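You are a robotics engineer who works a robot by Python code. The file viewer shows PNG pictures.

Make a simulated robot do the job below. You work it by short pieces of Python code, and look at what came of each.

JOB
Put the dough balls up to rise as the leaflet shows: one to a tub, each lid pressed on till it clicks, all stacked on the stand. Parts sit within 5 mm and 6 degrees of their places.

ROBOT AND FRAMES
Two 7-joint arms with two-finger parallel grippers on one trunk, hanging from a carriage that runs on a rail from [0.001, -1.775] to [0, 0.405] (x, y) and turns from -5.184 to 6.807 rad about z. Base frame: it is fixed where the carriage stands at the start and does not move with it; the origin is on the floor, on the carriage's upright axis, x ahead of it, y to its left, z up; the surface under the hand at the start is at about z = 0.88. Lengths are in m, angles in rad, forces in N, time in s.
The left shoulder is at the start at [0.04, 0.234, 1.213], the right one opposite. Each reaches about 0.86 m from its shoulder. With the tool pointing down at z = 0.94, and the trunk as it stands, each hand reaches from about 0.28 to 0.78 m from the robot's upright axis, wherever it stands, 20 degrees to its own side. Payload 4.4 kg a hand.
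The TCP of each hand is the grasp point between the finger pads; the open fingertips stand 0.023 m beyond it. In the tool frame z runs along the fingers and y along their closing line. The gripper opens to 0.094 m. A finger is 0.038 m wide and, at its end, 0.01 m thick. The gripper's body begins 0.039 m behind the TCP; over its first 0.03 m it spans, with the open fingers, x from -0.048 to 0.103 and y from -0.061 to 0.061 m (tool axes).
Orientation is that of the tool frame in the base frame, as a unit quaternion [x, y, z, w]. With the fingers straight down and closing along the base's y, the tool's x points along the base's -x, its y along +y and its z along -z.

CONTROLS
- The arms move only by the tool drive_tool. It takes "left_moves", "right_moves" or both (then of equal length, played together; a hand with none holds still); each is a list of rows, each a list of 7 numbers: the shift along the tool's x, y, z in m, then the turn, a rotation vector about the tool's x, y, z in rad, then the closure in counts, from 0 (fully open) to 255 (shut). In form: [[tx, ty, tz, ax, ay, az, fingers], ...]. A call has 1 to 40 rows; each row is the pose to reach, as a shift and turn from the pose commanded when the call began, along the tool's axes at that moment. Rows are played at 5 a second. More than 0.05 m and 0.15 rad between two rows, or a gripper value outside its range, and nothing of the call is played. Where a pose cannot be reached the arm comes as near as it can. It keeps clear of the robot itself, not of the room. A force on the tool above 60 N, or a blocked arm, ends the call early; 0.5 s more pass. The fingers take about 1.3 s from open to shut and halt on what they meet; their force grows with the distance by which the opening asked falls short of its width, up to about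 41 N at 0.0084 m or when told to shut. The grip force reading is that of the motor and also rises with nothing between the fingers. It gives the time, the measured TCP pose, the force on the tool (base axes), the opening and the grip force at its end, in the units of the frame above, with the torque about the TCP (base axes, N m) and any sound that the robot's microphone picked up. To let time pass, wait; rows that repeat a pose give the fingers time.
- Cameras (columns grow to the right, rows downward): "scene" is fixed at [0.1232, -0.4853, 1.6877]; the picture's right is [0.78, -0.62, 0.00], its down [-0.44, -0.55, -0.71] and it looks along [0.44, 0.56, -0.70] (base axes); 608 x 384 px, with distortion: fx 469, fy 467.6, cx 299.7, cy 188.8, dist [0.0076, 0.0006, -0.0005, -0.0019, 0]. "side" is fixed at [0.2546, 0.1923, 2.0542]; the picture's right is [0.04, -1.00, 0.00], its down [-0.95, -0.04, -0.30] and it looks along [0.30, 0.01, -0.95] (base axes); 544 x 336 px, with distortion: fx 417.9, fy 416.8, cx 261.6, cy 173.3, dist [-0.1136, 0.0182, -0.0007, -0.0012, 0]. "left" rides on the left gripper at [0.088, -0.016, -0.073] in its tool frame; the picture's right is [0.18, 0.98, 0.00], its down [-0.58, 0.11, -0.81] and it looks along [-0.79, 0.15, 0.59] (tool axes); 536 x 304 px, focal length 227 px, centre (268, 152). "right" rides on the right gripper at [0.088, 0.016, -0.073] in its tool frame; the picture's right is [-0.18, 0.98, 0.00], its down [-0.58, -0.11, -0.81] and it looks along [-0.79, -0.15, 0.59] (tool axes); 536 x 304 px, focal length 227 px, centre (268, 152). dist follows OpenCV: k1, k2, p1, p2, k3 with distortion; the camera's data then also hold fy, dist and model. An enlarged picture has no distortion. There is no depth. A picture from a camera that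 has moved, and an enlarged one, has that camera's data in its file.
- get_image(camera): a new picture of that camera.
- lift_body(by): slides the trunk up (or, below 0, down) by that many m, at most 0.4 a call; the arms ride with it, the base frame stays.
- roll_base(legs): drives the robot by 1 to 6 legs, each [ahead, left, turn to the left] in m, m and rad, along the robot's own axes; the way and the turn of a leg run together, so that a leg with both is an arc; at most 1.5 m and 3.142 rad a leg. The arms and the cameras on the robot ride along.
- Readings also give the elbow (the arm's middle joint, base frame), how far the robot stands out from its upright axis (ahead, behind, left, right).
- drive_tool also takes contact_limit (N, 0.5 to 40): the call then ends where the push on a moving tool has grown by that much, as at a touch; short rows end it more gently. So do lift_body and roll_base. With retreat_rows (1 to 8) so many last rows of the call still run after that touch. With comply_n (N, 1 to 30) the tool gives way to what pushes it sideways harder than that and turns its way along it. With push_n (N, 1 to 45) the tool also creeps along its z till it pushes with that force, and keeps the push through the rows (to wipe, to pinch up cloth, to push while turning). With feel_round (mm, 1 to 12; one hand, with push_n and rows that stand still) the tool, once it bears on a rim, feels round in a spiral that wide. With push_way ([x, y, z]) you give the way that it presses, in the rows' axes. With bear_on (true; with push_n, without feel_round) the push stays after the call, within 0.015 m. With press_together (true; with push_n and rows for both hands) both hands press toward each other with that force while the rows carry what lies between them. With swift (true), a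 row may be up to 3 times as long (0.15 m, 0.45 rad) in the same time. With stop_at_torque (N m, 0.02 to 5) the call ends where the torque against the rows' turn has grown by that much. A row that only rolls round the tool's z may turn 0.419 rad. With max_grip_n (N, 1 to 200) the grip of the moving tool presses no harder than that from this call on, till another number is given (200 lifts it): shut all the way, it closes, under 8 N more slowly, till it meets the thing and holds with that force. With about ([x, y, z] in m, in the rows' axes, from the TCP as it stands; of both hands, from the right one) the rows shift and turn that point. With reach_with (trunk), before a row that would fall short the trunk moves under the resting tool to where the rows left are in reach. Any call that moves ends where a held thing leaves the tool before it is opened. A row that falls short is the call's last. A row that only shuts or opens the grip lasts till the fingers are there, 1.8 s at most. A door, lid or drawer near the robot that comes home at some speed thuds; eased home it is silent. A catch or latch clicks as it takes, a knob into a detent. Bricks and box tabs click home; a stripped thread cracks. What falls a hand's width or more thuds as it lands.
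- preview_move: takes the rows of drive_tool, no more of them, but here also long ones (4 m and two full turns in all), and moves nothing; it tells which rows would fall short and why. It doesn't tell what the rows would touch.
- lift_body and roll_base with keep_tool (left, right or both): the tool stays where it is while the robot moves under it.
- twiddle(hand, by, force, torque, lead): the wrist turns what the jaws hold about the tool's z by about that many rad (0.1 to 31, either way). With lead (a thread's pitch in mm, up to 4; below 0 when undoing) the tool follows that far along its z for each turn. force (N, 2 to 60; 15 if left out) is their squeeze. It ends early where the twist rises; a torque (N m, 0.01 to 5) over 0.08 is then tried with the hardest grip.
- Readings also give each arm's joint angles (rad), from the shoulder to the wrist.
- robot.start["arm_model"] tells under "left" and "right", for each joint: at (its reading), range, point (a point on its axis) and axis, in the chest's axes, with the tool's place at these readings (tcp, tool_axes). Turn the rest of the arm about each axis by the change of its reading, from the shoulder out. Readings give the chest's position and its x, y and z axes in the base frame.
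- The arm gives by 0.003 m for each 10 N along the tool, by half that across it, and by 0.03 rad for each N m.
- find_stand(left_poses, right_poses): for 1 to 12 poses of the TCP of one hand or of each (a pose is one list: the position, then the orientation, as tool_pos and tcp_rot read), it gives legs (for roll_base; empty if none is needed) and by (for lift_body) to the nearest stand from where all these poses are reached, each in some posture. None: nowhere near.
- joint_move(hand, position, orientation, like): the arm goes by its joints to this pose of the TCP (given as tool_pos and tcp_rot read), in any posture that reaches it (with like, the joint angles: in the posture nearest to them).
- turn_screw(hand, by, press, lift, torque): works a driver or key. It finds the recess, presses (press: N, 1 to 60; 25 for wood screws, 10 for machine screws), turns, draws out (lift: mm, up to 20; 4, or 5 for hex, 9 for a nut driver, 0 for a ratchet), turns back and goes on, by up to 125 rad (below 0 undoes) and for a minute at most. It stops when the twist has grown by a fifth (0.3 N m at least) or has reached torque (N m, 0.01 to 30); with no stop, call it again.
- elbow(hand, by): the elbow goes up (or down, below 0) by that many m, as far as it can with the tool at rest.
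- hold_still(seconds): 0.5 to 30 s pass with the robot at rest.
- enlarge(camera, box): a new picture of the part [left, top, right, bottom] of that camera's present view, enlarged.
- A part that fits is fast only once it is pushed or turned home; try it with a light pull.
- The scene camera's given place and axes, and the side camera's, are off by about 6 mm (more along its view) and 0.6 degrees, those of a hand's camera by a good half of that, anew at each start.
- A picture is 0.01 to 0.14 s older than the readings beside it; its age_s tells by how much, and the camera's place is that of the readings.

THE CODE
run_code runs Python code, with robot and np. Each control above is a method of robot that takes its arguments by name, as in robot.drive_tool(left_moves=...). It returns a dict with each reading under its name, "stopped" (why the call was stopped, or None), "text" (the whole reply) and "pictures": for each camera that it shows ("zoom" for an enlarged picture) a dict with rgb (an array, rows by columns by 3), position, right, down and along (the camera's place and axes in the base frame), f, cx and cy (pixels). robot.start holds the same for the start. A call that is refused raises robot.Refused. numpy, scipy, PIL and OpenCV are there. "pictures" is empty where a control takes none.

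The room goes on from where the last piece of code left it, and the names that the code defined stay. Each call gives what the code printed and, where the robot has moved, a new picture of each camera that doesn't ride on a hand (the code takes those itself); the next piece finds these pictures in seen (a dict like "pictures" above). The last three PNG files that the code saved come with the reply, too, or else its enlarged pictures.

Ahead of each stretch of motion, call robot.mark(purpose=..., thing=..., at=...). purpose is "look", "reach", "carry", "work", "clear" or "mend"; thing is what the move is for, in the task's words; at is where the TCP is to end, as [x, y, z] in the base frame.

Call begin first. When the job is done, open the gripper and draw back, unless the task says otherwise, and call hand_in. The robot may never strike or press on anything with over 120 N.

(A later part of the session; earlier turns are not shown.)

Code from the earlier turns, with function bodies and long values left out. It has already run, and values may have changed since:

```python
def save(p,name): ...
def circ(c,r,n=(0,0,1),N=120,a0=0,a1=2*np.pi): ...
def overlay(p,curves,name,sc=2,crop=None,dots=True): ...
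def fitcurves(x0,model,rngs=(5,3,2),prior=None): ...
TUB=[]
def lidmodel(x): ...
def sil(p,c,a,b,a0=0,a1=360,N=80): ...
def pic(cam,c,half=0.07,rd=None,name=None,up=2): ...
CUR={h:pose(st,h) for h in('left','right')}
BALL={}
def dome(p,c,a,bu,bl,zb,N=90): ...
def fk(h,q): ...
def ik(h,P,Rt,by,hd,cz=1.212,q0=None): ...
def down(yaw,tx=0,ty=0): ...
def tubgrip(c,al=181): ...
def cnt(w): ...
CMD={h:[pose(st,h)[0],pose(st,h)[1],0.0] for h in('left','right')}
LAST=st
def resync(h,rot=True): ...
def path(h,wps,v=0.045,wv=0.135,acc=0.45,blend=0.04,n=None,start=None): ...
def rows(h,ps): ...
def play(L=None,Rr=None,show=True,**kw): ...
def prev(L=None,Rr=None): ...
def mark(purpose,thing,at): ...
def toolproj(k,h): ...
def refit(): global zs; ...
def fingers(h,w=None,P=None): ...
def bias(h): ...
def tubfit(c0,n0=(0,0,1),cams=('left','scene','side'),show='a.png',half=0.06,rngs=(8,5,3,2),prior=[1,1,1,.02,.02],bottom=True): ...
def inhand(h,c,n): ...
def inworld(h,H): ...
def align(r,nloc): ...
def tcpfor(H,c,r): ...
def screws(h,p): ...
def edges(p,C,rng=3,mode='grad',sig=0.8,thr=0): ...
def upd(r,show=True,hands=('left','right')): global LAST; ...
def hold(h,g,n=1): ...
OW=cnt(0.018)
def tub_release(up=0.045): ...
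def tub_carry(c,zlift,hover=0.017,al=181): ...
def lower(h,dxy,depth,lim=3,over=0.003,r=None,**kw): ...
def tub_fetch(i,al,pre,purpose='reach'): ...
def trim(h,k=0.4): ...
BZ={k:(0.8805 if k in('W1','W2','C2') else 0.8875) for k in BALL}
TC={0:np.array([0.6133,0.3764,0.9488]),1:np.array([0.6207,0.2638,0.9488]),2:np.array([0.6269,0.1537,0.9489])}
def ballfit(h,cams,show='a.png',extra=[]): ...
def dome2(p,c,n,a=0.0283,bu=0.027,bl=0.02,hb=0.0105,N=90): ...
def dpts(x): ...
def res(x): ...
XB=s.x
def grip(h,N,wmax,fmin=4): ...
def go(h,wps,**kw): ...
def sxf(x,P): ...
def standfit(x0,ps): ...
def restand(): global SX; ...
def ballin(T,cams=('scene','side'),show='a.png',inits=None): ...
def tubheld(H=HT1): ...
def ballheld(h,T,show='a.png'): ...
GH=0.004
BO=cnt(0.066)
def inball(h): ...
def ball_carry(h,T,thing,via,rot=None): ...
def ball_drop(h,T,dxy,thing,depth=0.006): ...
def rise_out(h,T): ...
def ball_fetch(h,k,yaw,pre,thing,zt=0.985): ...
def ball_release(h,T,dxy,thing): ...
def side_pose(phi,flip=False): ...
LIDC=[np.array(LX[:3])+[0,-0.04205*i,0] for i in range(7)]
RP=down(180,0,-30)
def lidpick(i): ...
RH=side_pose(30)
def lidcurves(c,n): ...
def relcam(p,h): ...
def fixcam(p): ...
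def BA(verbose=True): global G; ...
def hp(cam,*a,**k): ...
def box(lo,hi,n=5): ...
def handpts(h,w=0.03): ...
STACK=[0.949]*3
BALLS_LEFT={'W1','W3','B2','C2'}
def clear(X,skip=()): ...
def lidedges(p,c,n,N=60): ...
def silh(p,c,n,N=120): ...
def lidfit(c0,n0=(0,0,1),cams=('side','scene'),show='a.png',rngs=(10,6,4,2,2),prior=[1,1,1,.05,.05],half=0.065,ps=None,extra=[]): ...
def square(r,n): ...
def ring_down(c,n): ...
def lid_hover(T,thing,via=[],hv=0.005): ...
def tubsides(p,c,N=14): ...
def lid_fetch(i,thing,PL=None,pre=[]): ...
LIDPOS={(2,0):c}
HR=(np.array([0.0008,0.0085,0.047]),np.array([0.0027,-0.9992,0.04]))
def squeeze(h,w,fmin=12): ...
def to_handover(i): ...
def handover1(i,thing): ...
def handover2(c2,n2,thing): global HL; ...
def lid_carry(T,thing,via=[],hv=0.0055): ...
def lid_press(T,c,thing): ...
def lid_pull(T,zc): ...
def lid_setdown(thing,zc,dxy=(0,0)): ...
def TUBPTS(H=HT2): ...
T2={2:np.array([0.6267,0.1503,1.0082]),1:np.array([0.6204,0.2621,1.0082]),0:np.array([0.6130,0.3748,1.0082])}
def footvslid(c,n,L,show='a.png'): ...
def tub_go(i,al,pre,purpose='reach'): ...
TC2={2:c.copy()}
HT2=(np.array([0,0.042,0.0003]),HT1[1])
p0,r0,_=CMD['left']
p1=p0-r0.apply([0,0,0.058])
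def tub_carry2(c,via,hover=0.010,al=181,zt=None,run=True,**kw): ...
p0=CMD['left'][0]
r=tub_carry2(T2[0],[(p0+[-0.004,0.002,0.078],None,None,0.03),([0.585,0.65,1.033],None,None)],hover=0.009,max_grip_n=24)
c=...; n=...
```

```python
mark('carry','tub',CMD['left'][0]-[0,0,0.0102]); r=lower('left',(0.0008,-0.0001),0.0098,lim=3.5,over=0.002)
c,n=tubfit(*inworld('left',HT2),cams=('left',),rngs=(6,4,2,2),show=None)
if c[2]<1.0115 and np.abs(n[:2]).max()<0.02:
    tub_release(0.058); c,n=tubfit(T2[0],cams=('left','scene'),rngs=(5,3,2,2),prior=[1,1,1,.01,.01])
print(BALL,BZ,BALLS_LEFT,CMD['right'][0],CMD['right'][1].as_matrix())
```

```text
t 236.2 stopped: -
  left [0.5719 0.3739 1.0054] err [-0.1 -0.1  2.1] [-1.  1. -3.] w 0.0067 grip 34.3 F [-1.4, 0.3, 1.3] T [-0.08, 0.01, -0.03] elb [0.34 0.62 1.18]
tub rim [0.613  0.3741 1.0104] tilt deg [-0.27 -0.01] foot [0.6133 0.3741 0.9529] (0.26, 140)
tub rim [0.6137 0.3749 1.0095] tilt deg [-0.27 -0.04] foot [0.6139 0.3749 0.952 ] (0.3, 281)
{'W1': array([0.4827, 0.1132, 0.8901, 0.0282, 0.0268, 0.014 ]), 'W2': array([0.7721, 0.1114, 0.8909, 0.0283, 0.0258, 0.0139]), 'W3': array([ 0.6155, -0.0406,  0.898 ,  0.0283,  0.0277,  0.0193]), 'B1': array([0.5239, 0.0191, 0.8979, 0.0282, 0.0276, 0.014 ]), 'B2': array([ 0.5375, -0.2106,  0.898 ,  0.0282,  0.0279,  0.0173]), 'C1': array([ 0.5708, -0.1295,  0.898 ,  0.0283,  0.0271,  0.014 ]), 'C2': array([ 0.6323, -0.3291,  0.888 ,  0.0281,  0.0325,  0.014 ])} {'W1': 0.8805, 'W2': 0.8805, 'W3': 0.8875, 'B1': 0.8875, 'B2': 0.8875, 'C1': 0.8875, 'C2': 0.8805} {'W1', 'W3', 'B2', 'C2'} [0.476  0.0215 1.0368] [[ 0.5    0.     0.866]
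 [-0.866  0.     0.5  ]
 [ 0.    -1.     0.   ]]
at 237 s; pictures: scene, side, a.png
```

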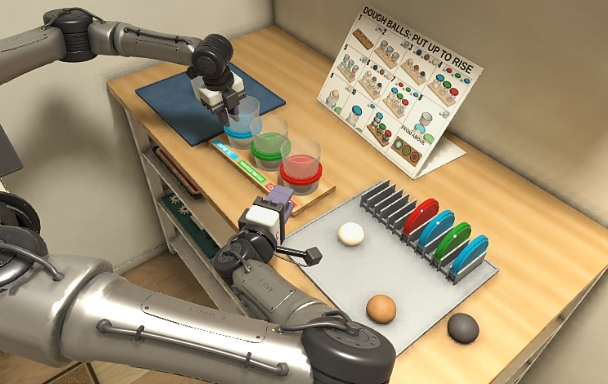

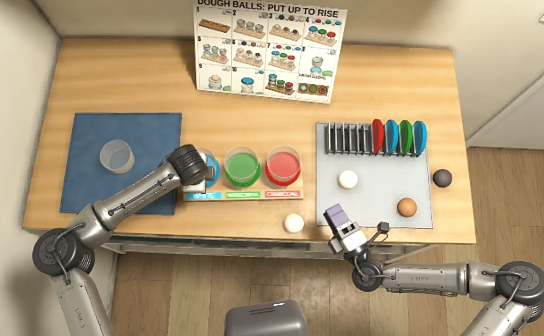

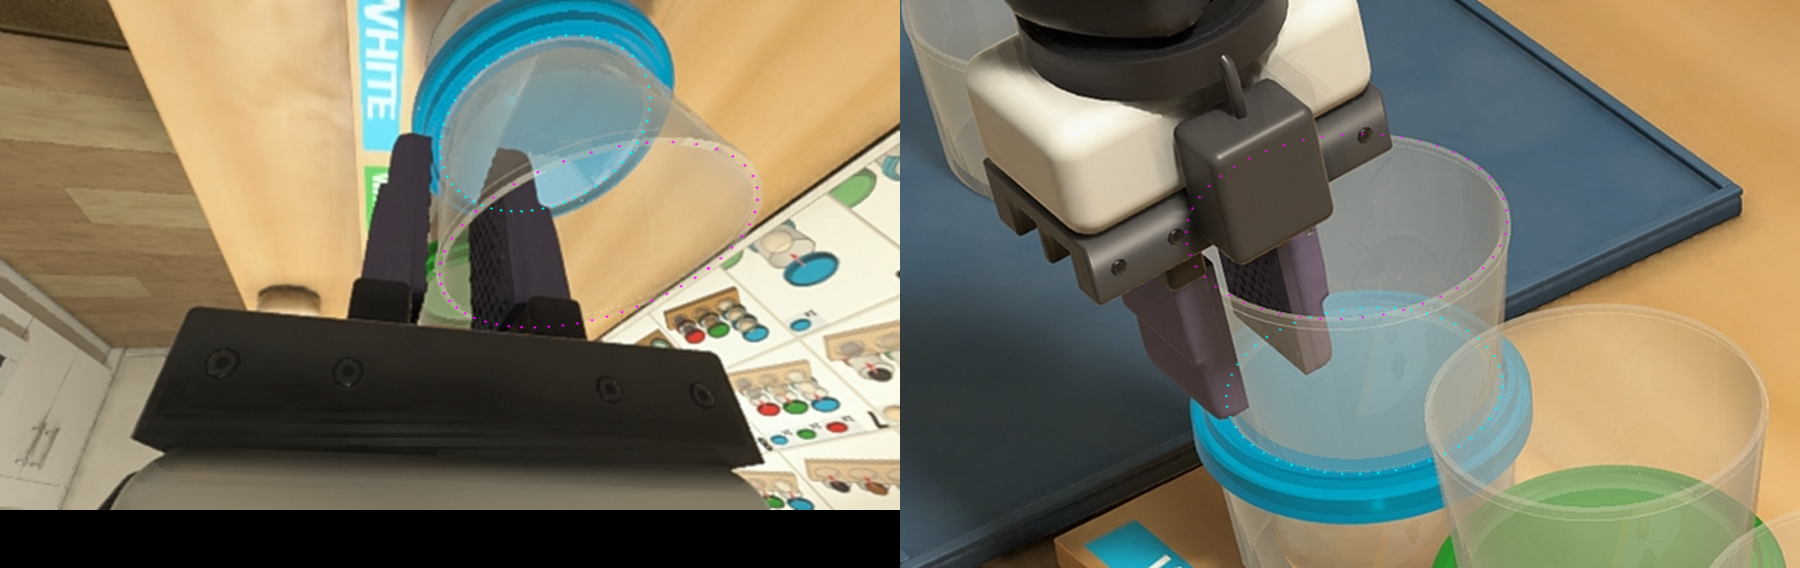

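```python
STACK[0]=1.011; TC2[0]=c.copy(); TC1=dict(TC); TC.update({k:np.r_[v[:2],1.0097] for k,v in TC2.items()}); print(TC)
def ballpose(k): return np.r_[BALL[k][:2],BZ[k]+GH+0.023]
def ballpath(h,k,yaw,pre,zt=0.985,start=None):
    pg=ballpose(k); rg=down(yaw)
    return path(h,pre+[(np.r_[pg[:2],zt],rg,BO),(pg+[0,0,0.03],rg,BO,0.025),(pg,rg,BO,0.015)],blend=0.03,start=start)
def cl(h,P,skip=()): return [clear(p+r.apply(handpts(h,0.094*(1-g/255))),skip=skip) for p,r,g in P]
p0,r0,_=CMD['left']; p1=p0-r0.apply([0,0,0.056])
PL=ballpath('left','W1',95,[(p1,None,OW,0.025),([0.50,0.26,1.04],None,BO)],zt=0.99)
print(cl('left',PL,('W1',)))
for yaw in(-60,-30,0):
    PR=ballpath('right','B2',yaw,[],zt=1.0)
    P2=path('right',[(ballpose('B2')+[0,0,0.05],None,None,0.025),([0.52,0.10,1.03],None,None),([0.54,0.23,1.056],None,None),(np.r_[TC[1][:2],1.054],None,None,0.03),(np.r_[TC[1][:2],1.036],None,None,0.012)],blend=0.025,start=PR[-1])
    print(yaw,len(PR),len(P2),cl('right',PR,('B2',))[::2],cl('right',P2,('B2','W1')))
    print(prev(None,(PR+P2)[-40:])['text'][:600])
    print(ik('right',P2[-1][0],P2[-1][1],0.17,0.04,1.25,LAST.get('right_joints') if 'right_joints' in LAST else None))
print([k for k in LAST if 'right' in k])
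```

```text
{0: array([0.6137, 0.3749, 1.0097]), 1: array([0.6206, 0.2631, 1.0097]), 2: array([0.6263, 0.1495, 1.0097])}
['stack0 -23', 'stack0 -9', 'stack0 13', 'stack0 21', 'stack1 20', 'stack1 21', 'stack1 28', 'stack2 38', 'stack2 42', 'stack2 36', 'stack2 35', 'table 22', 'table 8', 'table -1', 'table -5']
-60 18 19 ['table 87', 'table 93', 'table 94', 'table 87', 'table 83', 'table 84', 'table 78', 'table 31', 'table 6'] ['table 8', 'table 23', 'table 46', 'table 61', 'W3 53', 'W3 47', 'W3 52', 'W3 68', 'stack2 50', 'stack2 28', 'stack2 6', 'stack2 9', 'stack1 18', 'stack1 21', 'stack1 21', 'stack1 20', 'stack1 12', 'stack1 4', 'stack1 2']
37 rows: every row is in reach
every row is in reach
(array([ 1.4252, -0.0695, -1.4442,  0.8851,  1.3719, -1.5837, -1.1102]), 0.0, 0.66, array([0.4148, 0.009 , 1.2   ]))
-30 19 19 ['table 87', 'table 90', 'table 94', 'table 86', 'table 82', 'table 82', 'table 84', 'table 52', 'table 15', 'table 2'] ['table 8', 'table 23', 'table 46', 'table 61', 'W3 53', 'W3 46', 'W3 57', 'W3 78', 'stack2 50', 'stack2 25', 'stack2 13', 'stack2 25', 'stack1 17', 'stack1 21', 'stack1 21', 'stack1 20', 'stack1 12', 'stack1 4', 'stack1 2']
38 rows: every row is in reach
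every row is in reach
(array([ 1.4309, -0.0687, -1.457 ,  0.8853,  1.3847, -1.5772, -1.6325]), 0.0, 0.66, array([0.4151, 0.0088, 1.2017]))
0 20 19 ['table 87', 'table 88', 'table 94', 'table 86', 'table 81', 'table 81', 'table 83', 'table 78', 'table 30', 'table 6'] ['table 8', 'table 23', 'table 46', 'table 61', 'W3 57', 'W3 56', 'W3 65', 'W3 73', 'stack2 55', 'stack2 39', 'stack2 34', 'stack2 29', 'stack1 23', 'stack1 21', 'stack1 21', 'stack1 20', 'stack1 12', 'stack1 4', 'stack1 2']
39 rows: every row is in reach
every row is in reach
(array([ 1.436 , -0.0681, -1.4683,  0.8854,  1.3961, -1.5715, -2.155 ]), 0.0, 0.66, array([0.4153, 0.0086, 1.2032]))
['right_tool_pos', 'right_tcp_rot', 'right_wrist_force', 'right_mean force', 'right_torque', 'right_gripper_width', 'right_gripper_force', 'right_joint angles', 'right_elbow']
at 237 s; pictures: scene, side
```

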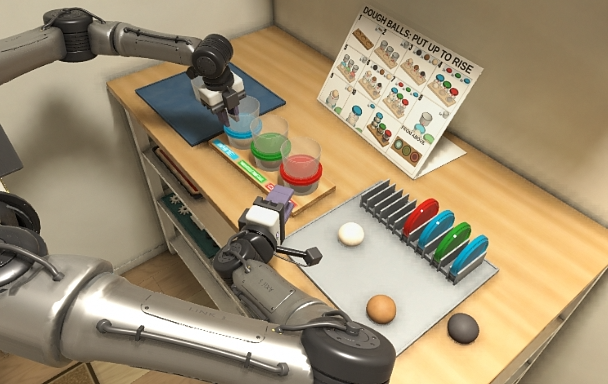

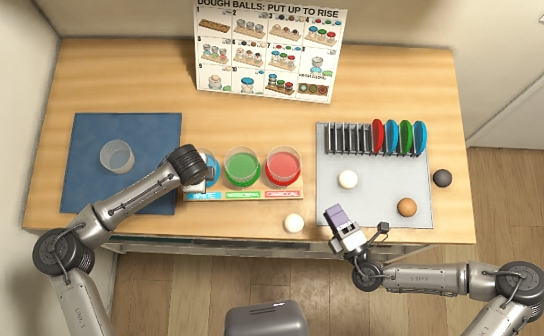

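```python
PR=ballpath('right','B2',-60,[],zt=1.0)
t=prev(PL,PR)['text']; assert 'every row' in t
mark('reach','dough balls',ballpose('W1')); r=play(PL,PR,max_grip_n=200)
ims=[]
for h,k in(('left','W1'),('right','B2')):
    z=hp(h); x=BALL[k]; c0=np.r_[x[:2],BZ[k]+0.0114]
    y,q=fitcurves(c0,lambda x:[(z,dome2(z,x,[0,0,1],*XB[5:9]),'grad')],rngs=(6,4,2),prior=[1,1,.0004]); print(h,CUR[h][1].inv().apply(y-CUR[h][0]),q)
    ims.append(overlay(z,[dome2(z,y,[0,0,1],*XB[5:9]),fingers(h)],None,1.6))
save(np.hstack(ims),'b.png')
S=pic('scene',T2[0],0.06); c,n=tubfit(TC[0],cams=('scene','side'),rngs=(5,3,2,2),prior=[1,1,1,.01,.01],bottom=False)
```

```text
18 rows: every row is in reach
t 241.2 stopped: -
  left [0.4828 0.1143 0.9084] err [0.1 1.1 0.9] [ 0.  0. -1.] w 0.0659 grip 0.0 F [-0.5, -0.7, 0.0] T [0.03, -0.01, 0.01] elb [0.38 0.42 1.12]
  right [ 0.5369 -0.2096  0.9161] err [-0.6  1.   1.6] [-8.  2.  4.] w 0.066 grip 0.0 F [0.4, -0.3, 0.5] T [0.01, 0.02, 0.01] elb [ 0.29 -0.35  1.24]
left [0.0007 0.0001 0.0175] (0.29, 87)
right [0.0003 0.     0.0161] (0.18, 69)
tub rim [0.6133 0.3746 1.0094] tilt deg [0.06 0.1 ] foot [0.6132 0.3745 0.9519] (0.17, 243)
at 241 s; pictures: scene, side, b.png, a.png
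```

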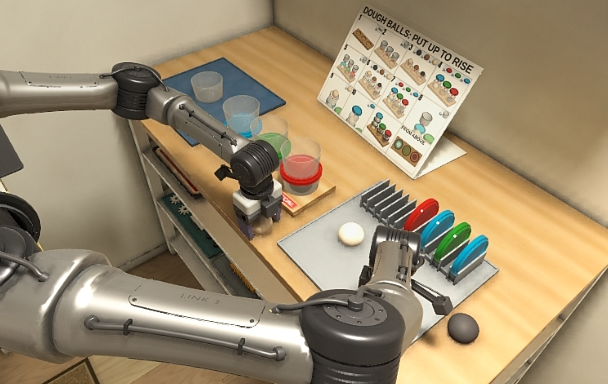

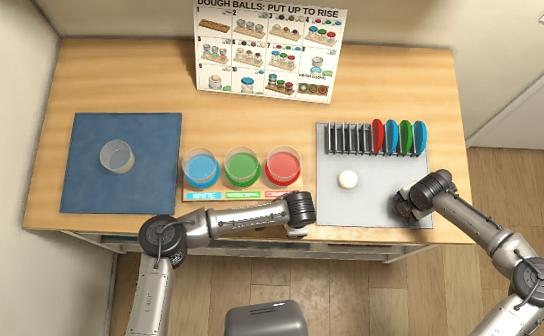

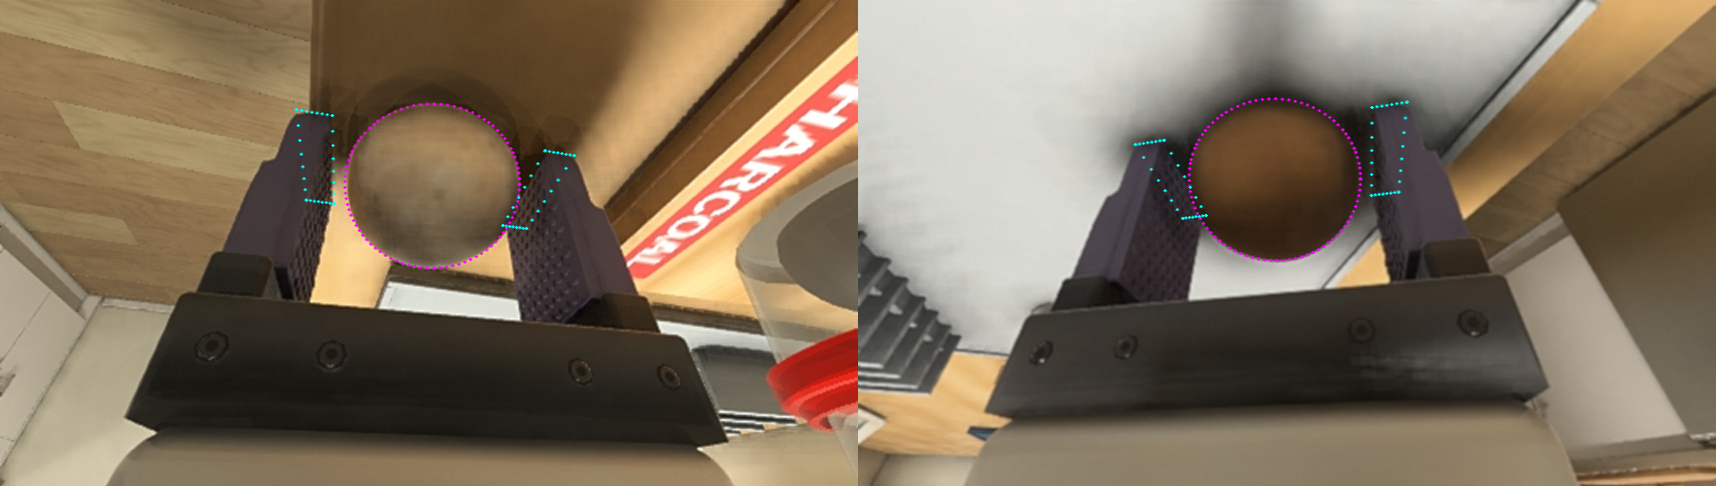

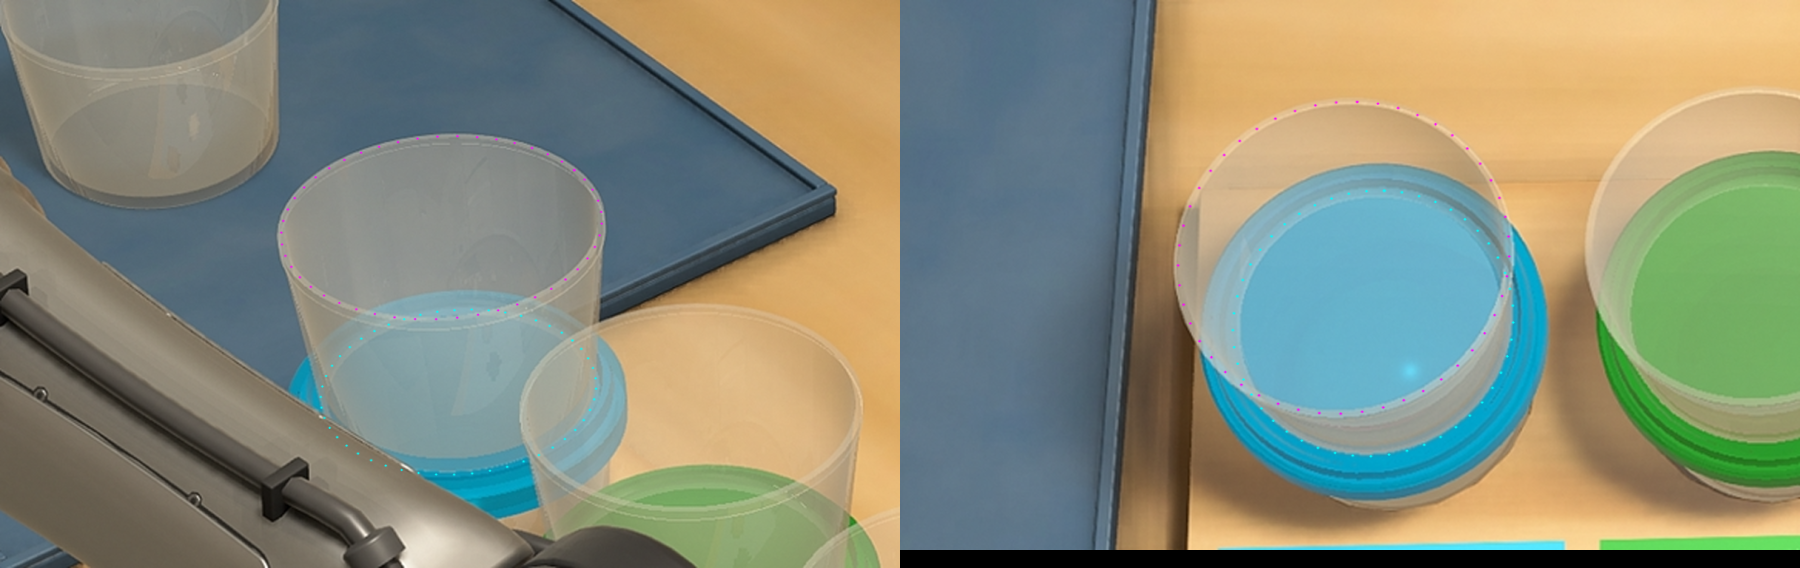

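```python
TC[0]=np.r_[c[:2],1.0097]; GB=cnt(0.049)
r=play(hold('left',GB),hold('right',GB),max_grip_n=200)
assert 0.051<CUR['left'][2]<0.058 and 0.051<CUR['right'][2]<0.058
BALLPTS=np.vstack([circ([0,0,0.027],0.02,N=12),circ([0,0,0.016],0.0283,N=16)])
def carrypath(h,T,via,rot=None,start=None):
    ph=np.r_[T[:2],T[2]+0.023+0.003]; zt=ph[2]+0.018
    return path(h,via+[(np.r_[T[:2],zt],rot,None,0.03),(ph,None,None,0.012)],blend=0.025,start=start)
p0=CMD['left'][0]
P=carrypath('left',TC[0],[(p0+[0,0,0.04],None,None,0.022),([0.505,0.29,1.0],None,None),([0.535,0.35,1.058],None,None)])
print(cl('left',P,('W1',))); print([clear(p+r.apply(BALLPTS),skip=('W1',)) for p,r,g in P]); print(prev(P,None)['text'])
```

```text
t 242.2 stopped: -
  left [0.4828 0.1143 0.9084] err [0.1 1.1 0.9] [ 0. -3. -1.] w 0.0543 grip 23.8 F [0.1, 0.7, -0.1] T [-0.01, -0.04, 0.01] elb [0.38 0.42 1.12]
  right [ 0.537  -0.2096  0.9161] err [-0.5  1.   1.6] [-8.  2.  4.] w 0.0544 grip 24.1 F [-0.3, 1.0, -0.4] T [-0.02, 0.02, 0.02] elb [ 0.29 -0.35  1.24]
['table 0', 'table 15', 'stack2 33', 'stack2 24', 'stack1 22', 'stack1 19', 'stack1 25', 'stack0 13', 'stack0 21', 'stack0 22', 'stack0 21', 'stack0 12', 'stack0 4', 'stack0 2']
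['table -4', 'table 11', 'table 33', 'table 47', 'table 59', 'stack1 43', 'stack1 39', 'stack0 28', 'stack0 18', 'stack0 18', 'stack0 17', 'stack0 8', 'stack0 0', 'stack0 -2']
14 rows: every row is in reach
every row is in reach
at 242 s; pictures: scene, side
```

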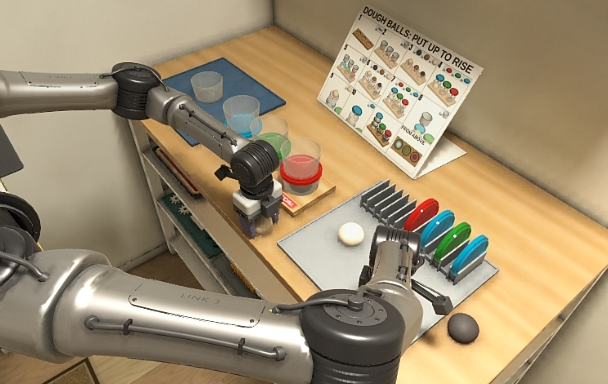

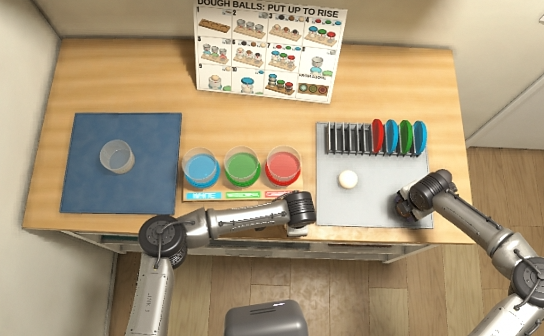

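```python
P=carrypath('left',TC[0],[(p0+[0,0,0.04],None,None,0.022),([0.495,0.27,1.005],None,None),([0.525,0.345,1.062],None,None)])
print(cl('left',P,('W1',))); mark('carry','white dough ball',P[-1][0]); r=play(P)
if not r['stopped']: x,y=ballheld('left',TC[0])
```

```text
['table -0', 'table 13', 'table 32', 'stack2 28', 'stack2 28', 'stack1 28', 'stack1 34', 'stack1 26', 'stack0 22', 'stack0 26', 'stack0 23', 'stack0 21', 'stack0 11', 'stack0 4', 'stack0 2']
t 245.5 stopped: -
  left [0.6125 0.3751 1.0348] err [-0.8  0.5 -0.9] [-1.  1. -1.] w 0.0543 grip 24.8 F [-0.9, 0.8, -1.1] T [0.0, -0.01, -0.01] elb [0.36 0.58 1.2 ]
ball in hand [0.0006 0.0004 0.0155] (0.6, 71) tub seen off by [-0.2  0.1 -0.5] (0.24, 65) ball-tub mm [-0.2  1.1 10.1]
at 246 s; pictures: scene, side, a.png
```

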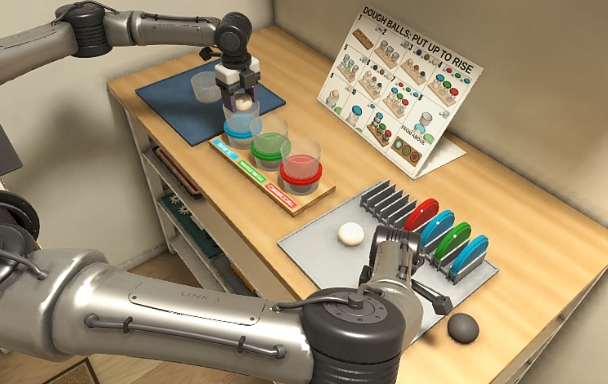

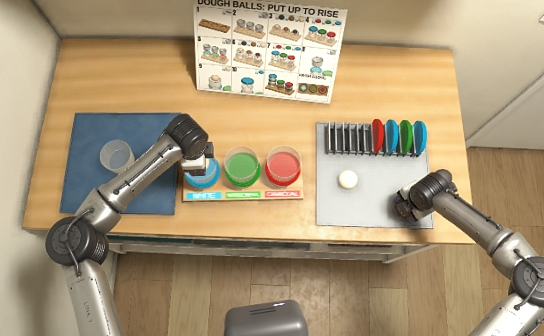

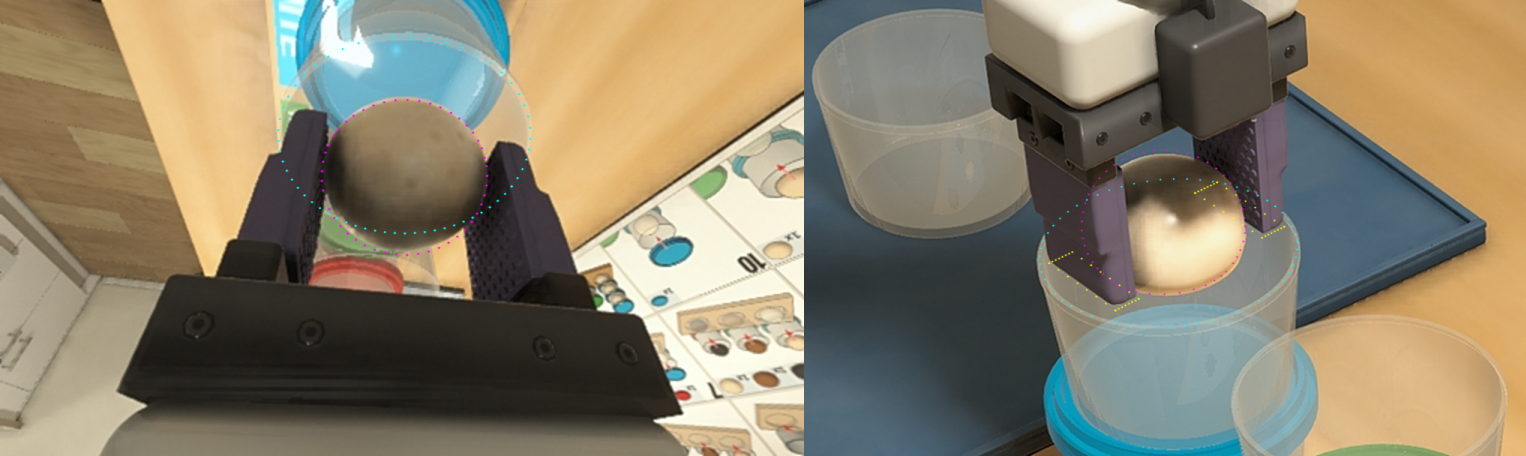

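```python
def ball_release(h,T,dxy,thing):
    p0,r0,g0=CMD[h]; w=CUR[h][2]; dz=np.clip(CUR[h][0][2]-(T[2]+0.023+0.002),0,0.004); p1=p0+[dxy[0],dxy[1],-dz]; mark('carry',thing,p1)
    P=([(p1,r0,g0)]*2 if np.linalg.norm(p1-p0)>0.0015 else [])
    if not P: p1=p0
    P+=[(p1,r0,cnt(w+0.005))]
    play(P) if h=='left' else play(None,P)
ball_release('left',TC[0],(0,-0.0008),'white dough ball'); BALLS_LEFT.discard('W1')
x=ballin(TC[0],cams=('scene','left'))
```

```text
t 246.5 stopped: -
  left [0.6125 0.3749 1.0352] err [-0.8  0.3 -0.5] [-1.  1. -1.] w 0.0594 grip 0.0 F [-0.3, 0.2, 0.1] T [0.01, 0.02, 0.0] elb [0.36 0.58 1.2 ]
ball [0.613  0.3752 0.9667] off centre mm [-0.3  0.6] (0.47, 176)
at 247 s; pictures: scene, side, a.png
```

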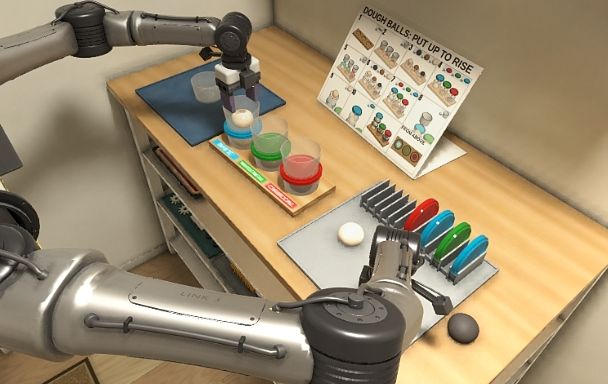

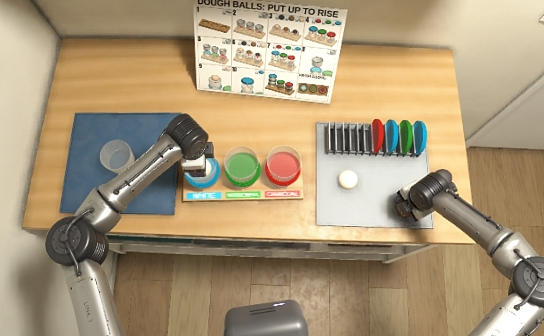

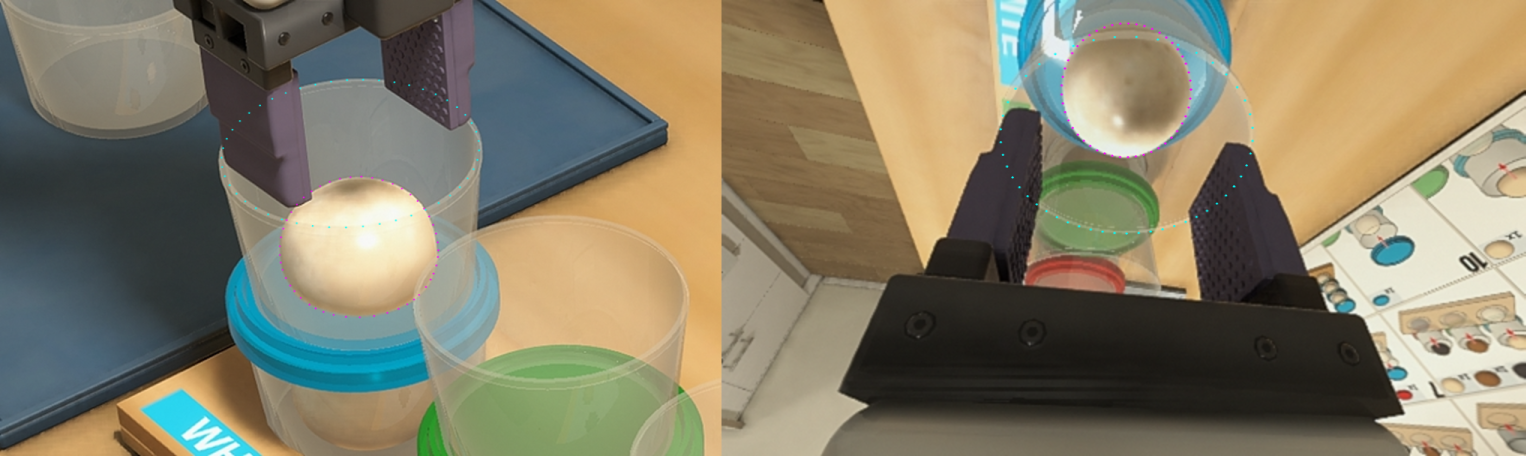

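```python
p0=CMD['left'][0]; PL=path('left',[(p0+[0,0,0.035],None,None,0.025),([0.59,0.46,1.10],down(70),0)],blend=0.02)
q0=CMD['right'][0]
PR=carrypath('right',TC[1],[(q0+[0,0,0.045],None,None,0.022),([0.515,0.0,1.0],None,None),([0.515,0.17,1.06],None,None)],rot=down(-40))
print(cl('right',PR,('B2',))); print([clear(p+r.apply(BALLPTS),skip=('B2',)) for p,r,g in PR]); t=prev(PL,PR)['text']; assert 'every row' in t
```

```text
['table 7', 'table 22', 'table 42', 'table 56', 'W3 57', 'W3 48', 'W3 51', 'stack2 71', 'stack2 58', 'stack2 37', 'stack2 24', 'stack2 30', 'stack1 29', 'stack1 23', 'stack1 22', 'stack1 20', 'stack1 12', 'stack1 4', 'stack1 2']
['table 3', 'table 18', 'table 38', 'table 52', 'table 60', 'W3 61', 'W3 63', 'W3 80', 'stack2 72', 'stack2 48', 'stack2 40', 'stack2 42', 'stack2 33', 'stack1 20', 'stack1 18', 'stack1 16', 'stack1 8', 'stack1 0', 'stack1 -2']
19 rows: every row is in reach
at 247 s; pictures: scene, side
```

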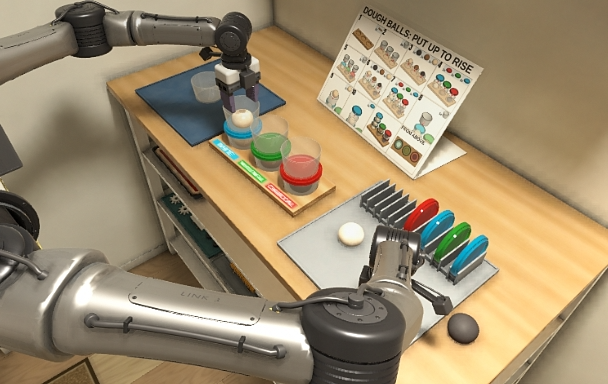

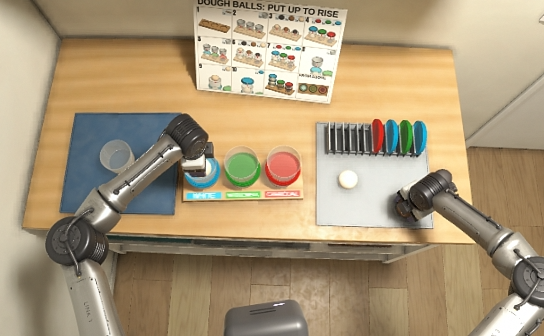

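```python
mark('carry','wholemeal dough ball',PR[-1][0]); r=play(PL,PR)
if not r['stopped']: x,y=ballheld('right',TC[1])
```

```text
t 250.8 stopped: -
  left [0.5902 0.46   1.1017] err [0.2 0.  1.7] [-4. -1.  1.] w 0.0922 grip 0.1 F [-0.3, 0.0, -0.2] T [0.03, -0.01, 0.01] elb [0.32 0.64 1.23]
  right [0.6201 0.264  1.034 ] err [-0.5  0.9 -1.7] [0. 6. 4.] w 0.0544 grip 24.4 F [1.0, -1.0, 0.2] T [-0.04, 0.02, 0.01] elb [0.42 0.02 1.25]
ball in hand [-0.0002  0.0007  0.0174] (0.29, 81) tub seen off by [ 0.1  0.4 -0.7] (0.24, 71) ball-tub mm [-1.3  0.1  7.5]
at 251 s; pictures: scene, side, a.png
```

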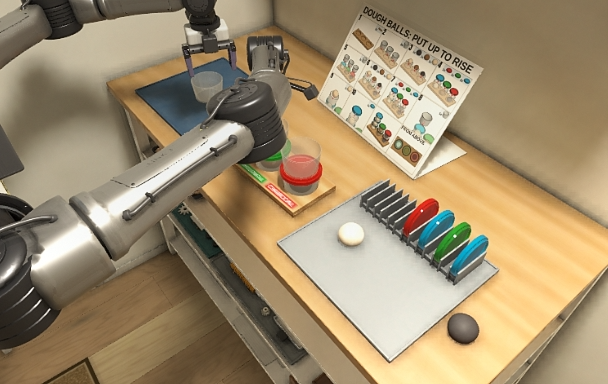

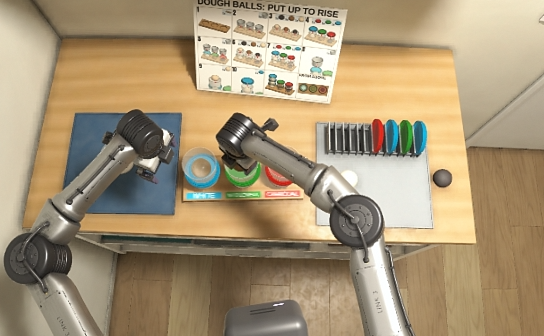

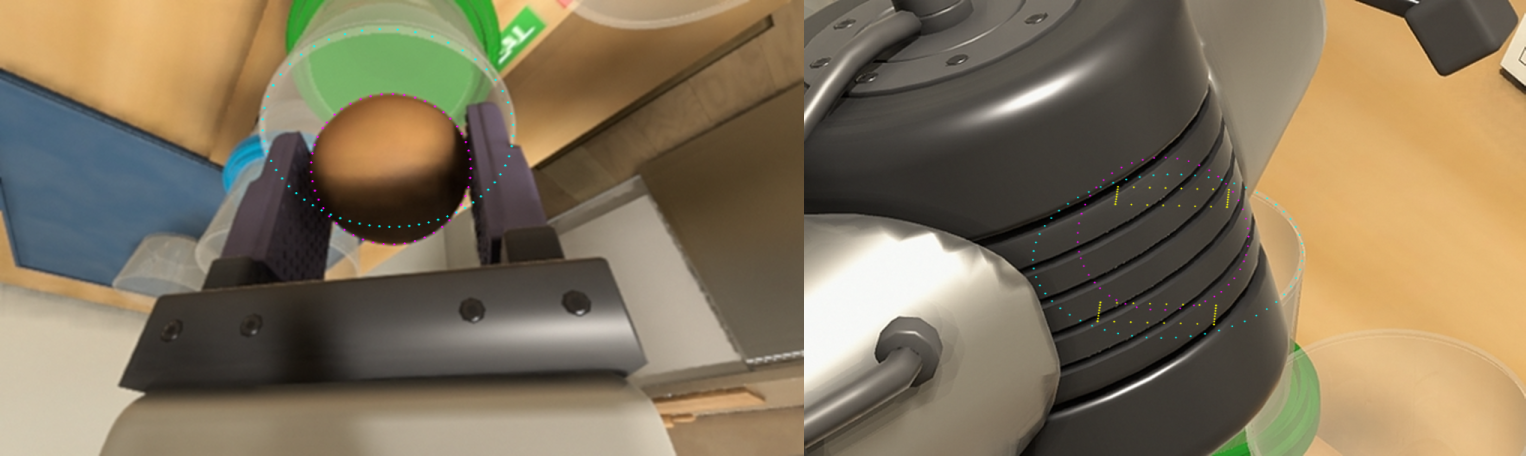

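```python
ball_release('right',TC[1],(0.001,0),'wholemeal dough ball'); BALLS_LEFT.discard('B2')
x=ballin(TC[1],cams=('right','left'))
S=pic('side',[0.62,-0.31,0.885],0.07,name='b.png')
```

```text
t 251.5 stopped: -
  right [0.62   0.264  1.0343] err [-0.6  0.9 -1.4] [0. 6. 4.] w 0.0597 grip 0.1 F [0.2, -0.4, 0.6] T [-0.02, 0.01, 0.03] elb [0.42 0.02 1.26]
ball [0.6197 0.2646 0.9665] off centre mm [-1.   1.4] (0.5, 173)
at 252 s; pictures: scene, side, a.png, b.png
```

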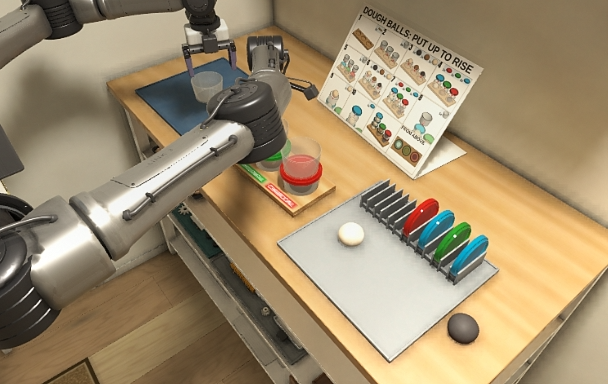

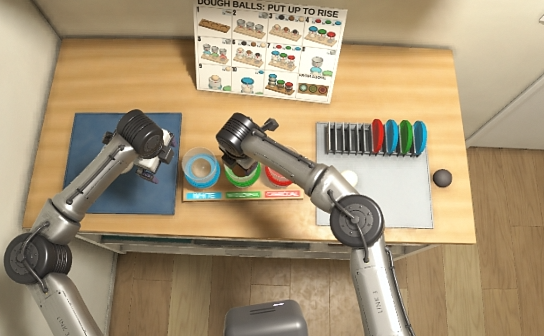

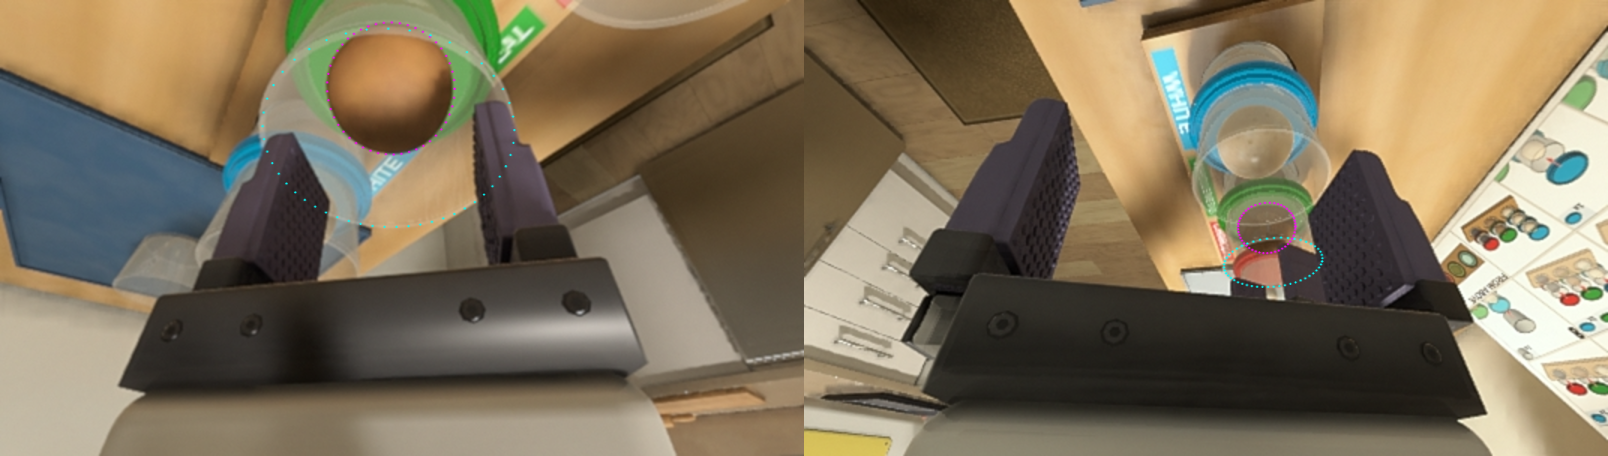

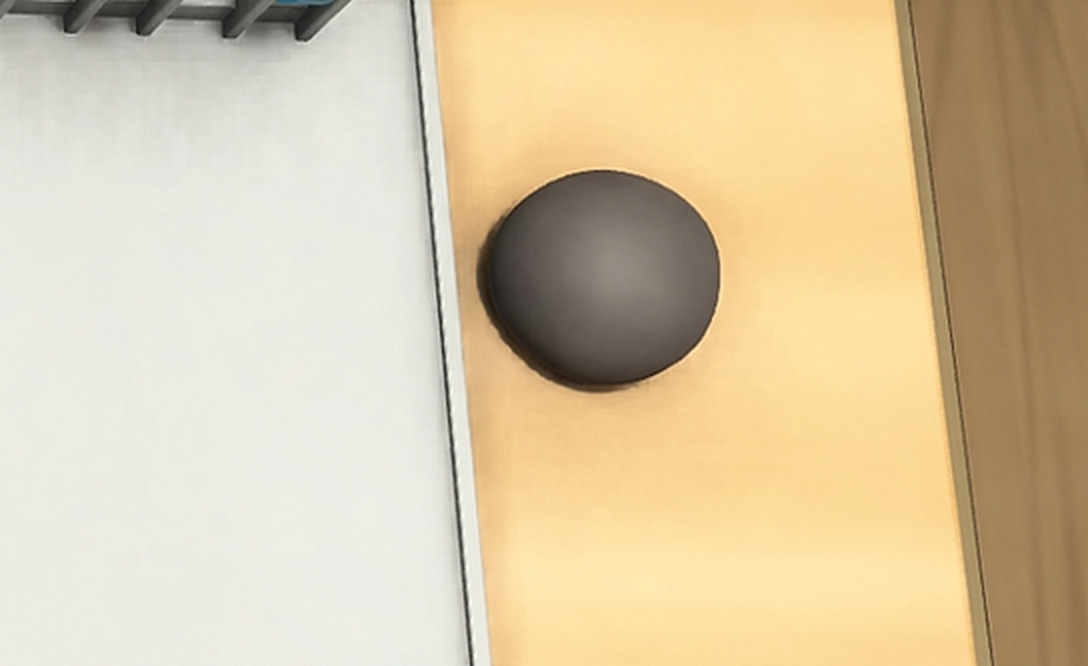

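```python
q0=CMD['right'][0]
PR=ballpath('right','C2',-85,[(q0+[-0.003,-0.005,0.028],None,None,0.025),([0.60,0.06,1.06],None,BO)],zt=0.985)
print(cl('right',PR,('C2',))); t=prev(None,PR)['text']; assert 'every row' in t
mark('reach','charcoal dough ball',ballpose('C2')); r=play(None,PR,max_grip_n=200)
def ballcheck(h,k):
    z=hp(h); x=BALL[k]; c0=np.r_[x[:2],BZ[k]+0.0114]
    y,q=fitcurves(c0,lambda x:[(z,dome2(z,x,[0,0,1],*XB[5:9]),'grad')],rngs=(6,4,2),prior=[1,1,.0004]); d=CUR[h][1].inv().apply(y-CUR[h][0]); print(h,d,q)
    overlay(z,[dome2(z,y,[0,0,1],*XB[5:9]),fingers(h)],'b.png',1.6); return d
ballcheck('right','C2'); x=ballin(TC[1])
for i in range(3): tubfit(TC[i],cams=('scene','side'),rngs=(4,3,2,2),prior=[1,1,1,.01,.01],bottom=False,show=None)
```

```text
['stack1 7', 'stack1 22', 'stack1 29', 'stack1 28', 'stack2 27', 'stack2 27', 'stack2 24', 'stack2 47', 'stack2 88', 'lid3 77', 'lid3 50', 'lid4 42', 'lid5 34', 'lid6 27', 'lid6 27', 'lid6 48', 'table 44', 'table 22', 'table 8', 'table -1', 'table -5']
21 rows: every row is in reach
t 256.2 stopped: -
  right [ 0.6323 -0.3295  0.9075] err [-0.  -0.4  0. ] [-4.  1.  2.] w 0.0663 grip 0.1 F [0.8, -0.4, -0.3] T [0.01, -0.01, -0.01] elb [ 0.33 -0.3   1.2 ]
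right [-0.002   0.0004  0.0174] (0.39, 76)
ball [0.6195 0.2644 0.9667] off centre mm [-1.1  1.2] (0.48, 179)
tub rim [0.6132 0.3745 1.0095] tilt deg [0.07 0.12] foot [0.6132 0.3744 0.952 ] (0.01, 223)
tub rim [0.6206 0.2635 1.0097] tilt deg [0.   0.14] foot [0.6206 0.2633 0.9522] (0.24, 242)
tub rim [0.6263 0.1495 1.0098] tilt deg [-0.06  0.09] foot [0.6263 0.1494 0.9523] (0.24, 244)
at 256 s; pictures: scene, side, b.png, a.png
```

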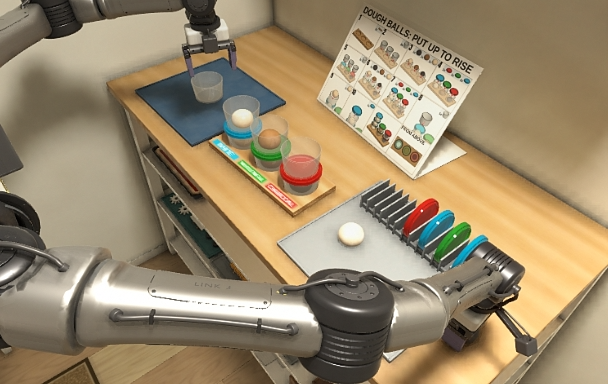

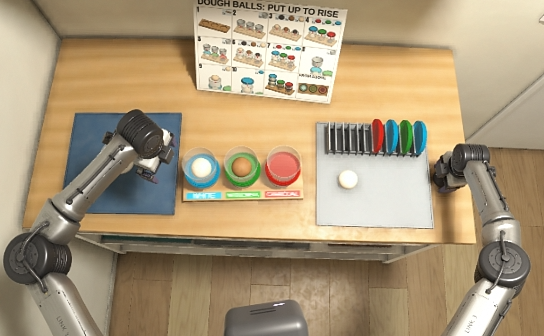

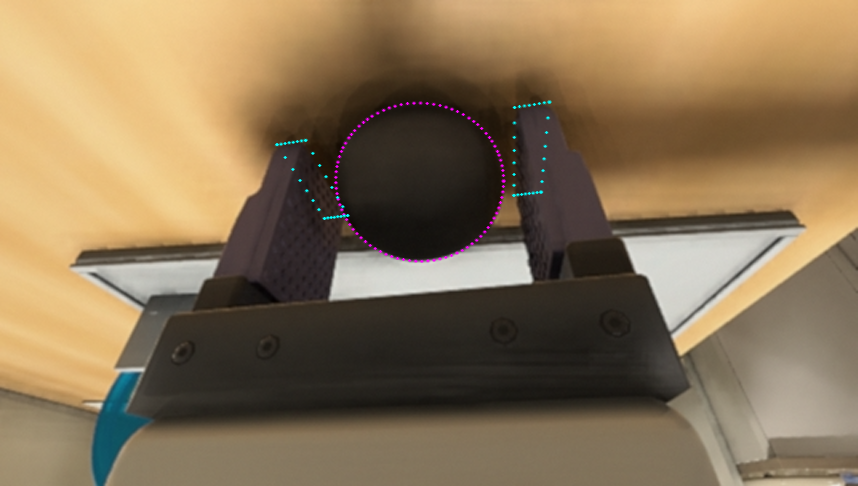

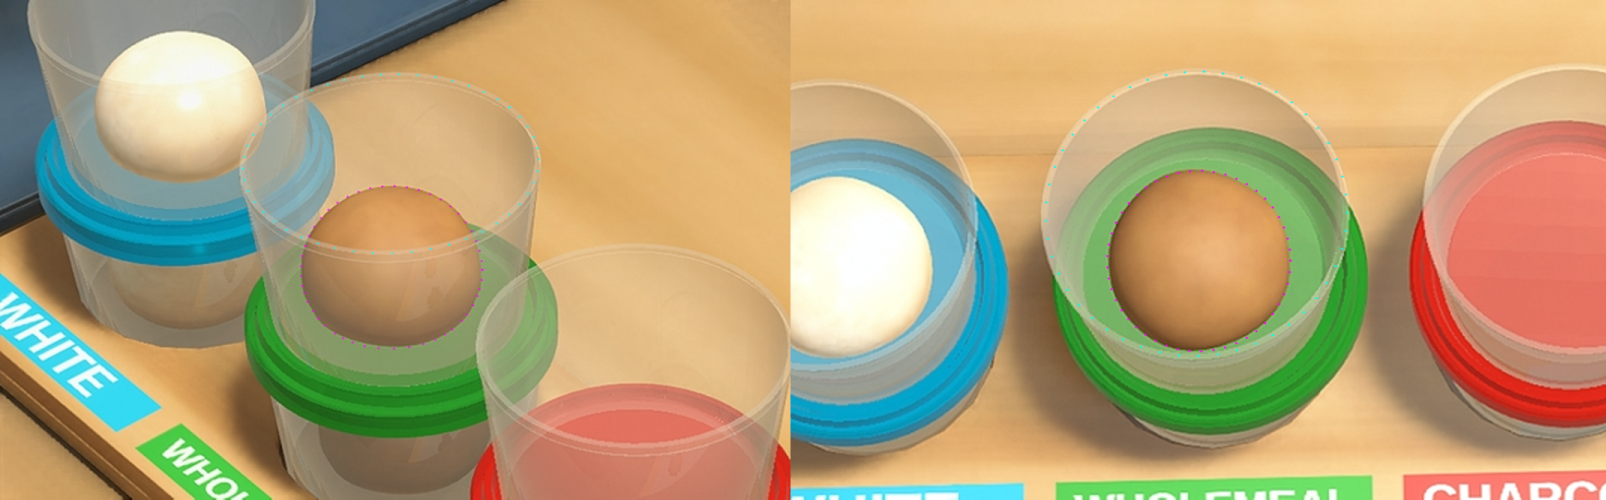

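```python
squeeze('right',0.049); assert 0.051<CUR['right'][2]<0.058
print(RP.as_matrix(),RH.as_matrix(),HR,lidpick(3),LIDC)
q0=CMD['right'][0]; off=down(-45).apply([-0.0015,0,0])
PR=carrypath('right',TC[2]-off,[(q0+[-0.002,0,0.045],None,None,0.022),([0.585,-0.20,0.99],None,None),([0.585,0.02,1.058],None,None)],rot=down(-45))
print(cl('right',PR,('C2',))); print([clear(p+r.apply(BALLPTS),skip=('C2',)) for p,r,g in PR]); t=prev(None,PR)['text']; assert 'every row' in t
mark('carry','charcoal dough ball',PR[-1][0]); r=play(None,PR)
if not r['stopped']: x,y=ballheld('right',TC[2])
```

```text
grip 256.9 0.0543 19.4 0 [1.0, -0.9, 0.2]
[[-0.866  0.     0.5  ]
 [ 0.     1.    -0.   ]
 [-0.5    0.    -0.866]] [[ 0.5    0.     0.866]
 [-0.866  0.     0.5  ]
 [ 0.    -1.     0.   ]] (array([0.0008, 0.0085, 0.047 ]), array([ 0.0027, -0.9992,  0.04  ])) [ 0.7173 -0.1225  0.978 ] [array([0.7408, 0.0114, 0.9374]), array([ 0.7393, -0.0306,  0.9374]), array([ 0.7408, -0.0727,  0.9374]), array([ 0.7408, -0.1147,  0.9374]), array([ 0.7408, -0.1568,  0.9374]), array([ 0.7408, -0.1988,  0.9374]), array([ 0.7408, -0.2409,  0.9374])]
['table 0', 'table 15', 'table 36', 'lid6 40', 'lid6 51', 'lid5 66', 'lid4 73', 'W3 72', 'W3 79', 'W3 92', 'stack2 73', 'stack2 43', 'stack2 24', 'stack2 22', 'stack2 21', 'stack2 20', 'stack2 12', 'stack2 4', 'stack2 2']
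['table -4', 'table 11', 'table 32', 'table 48', 'table 60', 'table 72', 'table 85', 'W3 72', 'W3 75', 'W3 88', 'stack2 75', 'stack2 50', 'stack2 29', 'stack2 18', 'stack2 17', 'stack2 16', 'stack2 8', 'stack2 0', 'stack2 -2']
19 rows: every row is in reach
t 261.0 stopped: -
  right [0.6266 0.1491 1.0358] err [-0.7  0.7  0.1] [-4.  2.  4.] w 0.0542 grip 24.3 F [-1.2, -0.3, -1.1] T [-0.01, 0.0, -0.02] elb [ 0.42 -0.1   1.27]
ball in hand [-0.0009 -0.0001  0.0174] (0.27, 84) tub seen off by [0.6 0.9 0.7] (0.24, 70) ball-tub mm [-0.9 -0.6  7.9]
at 261 s; pictures: scene, side, a.png
```

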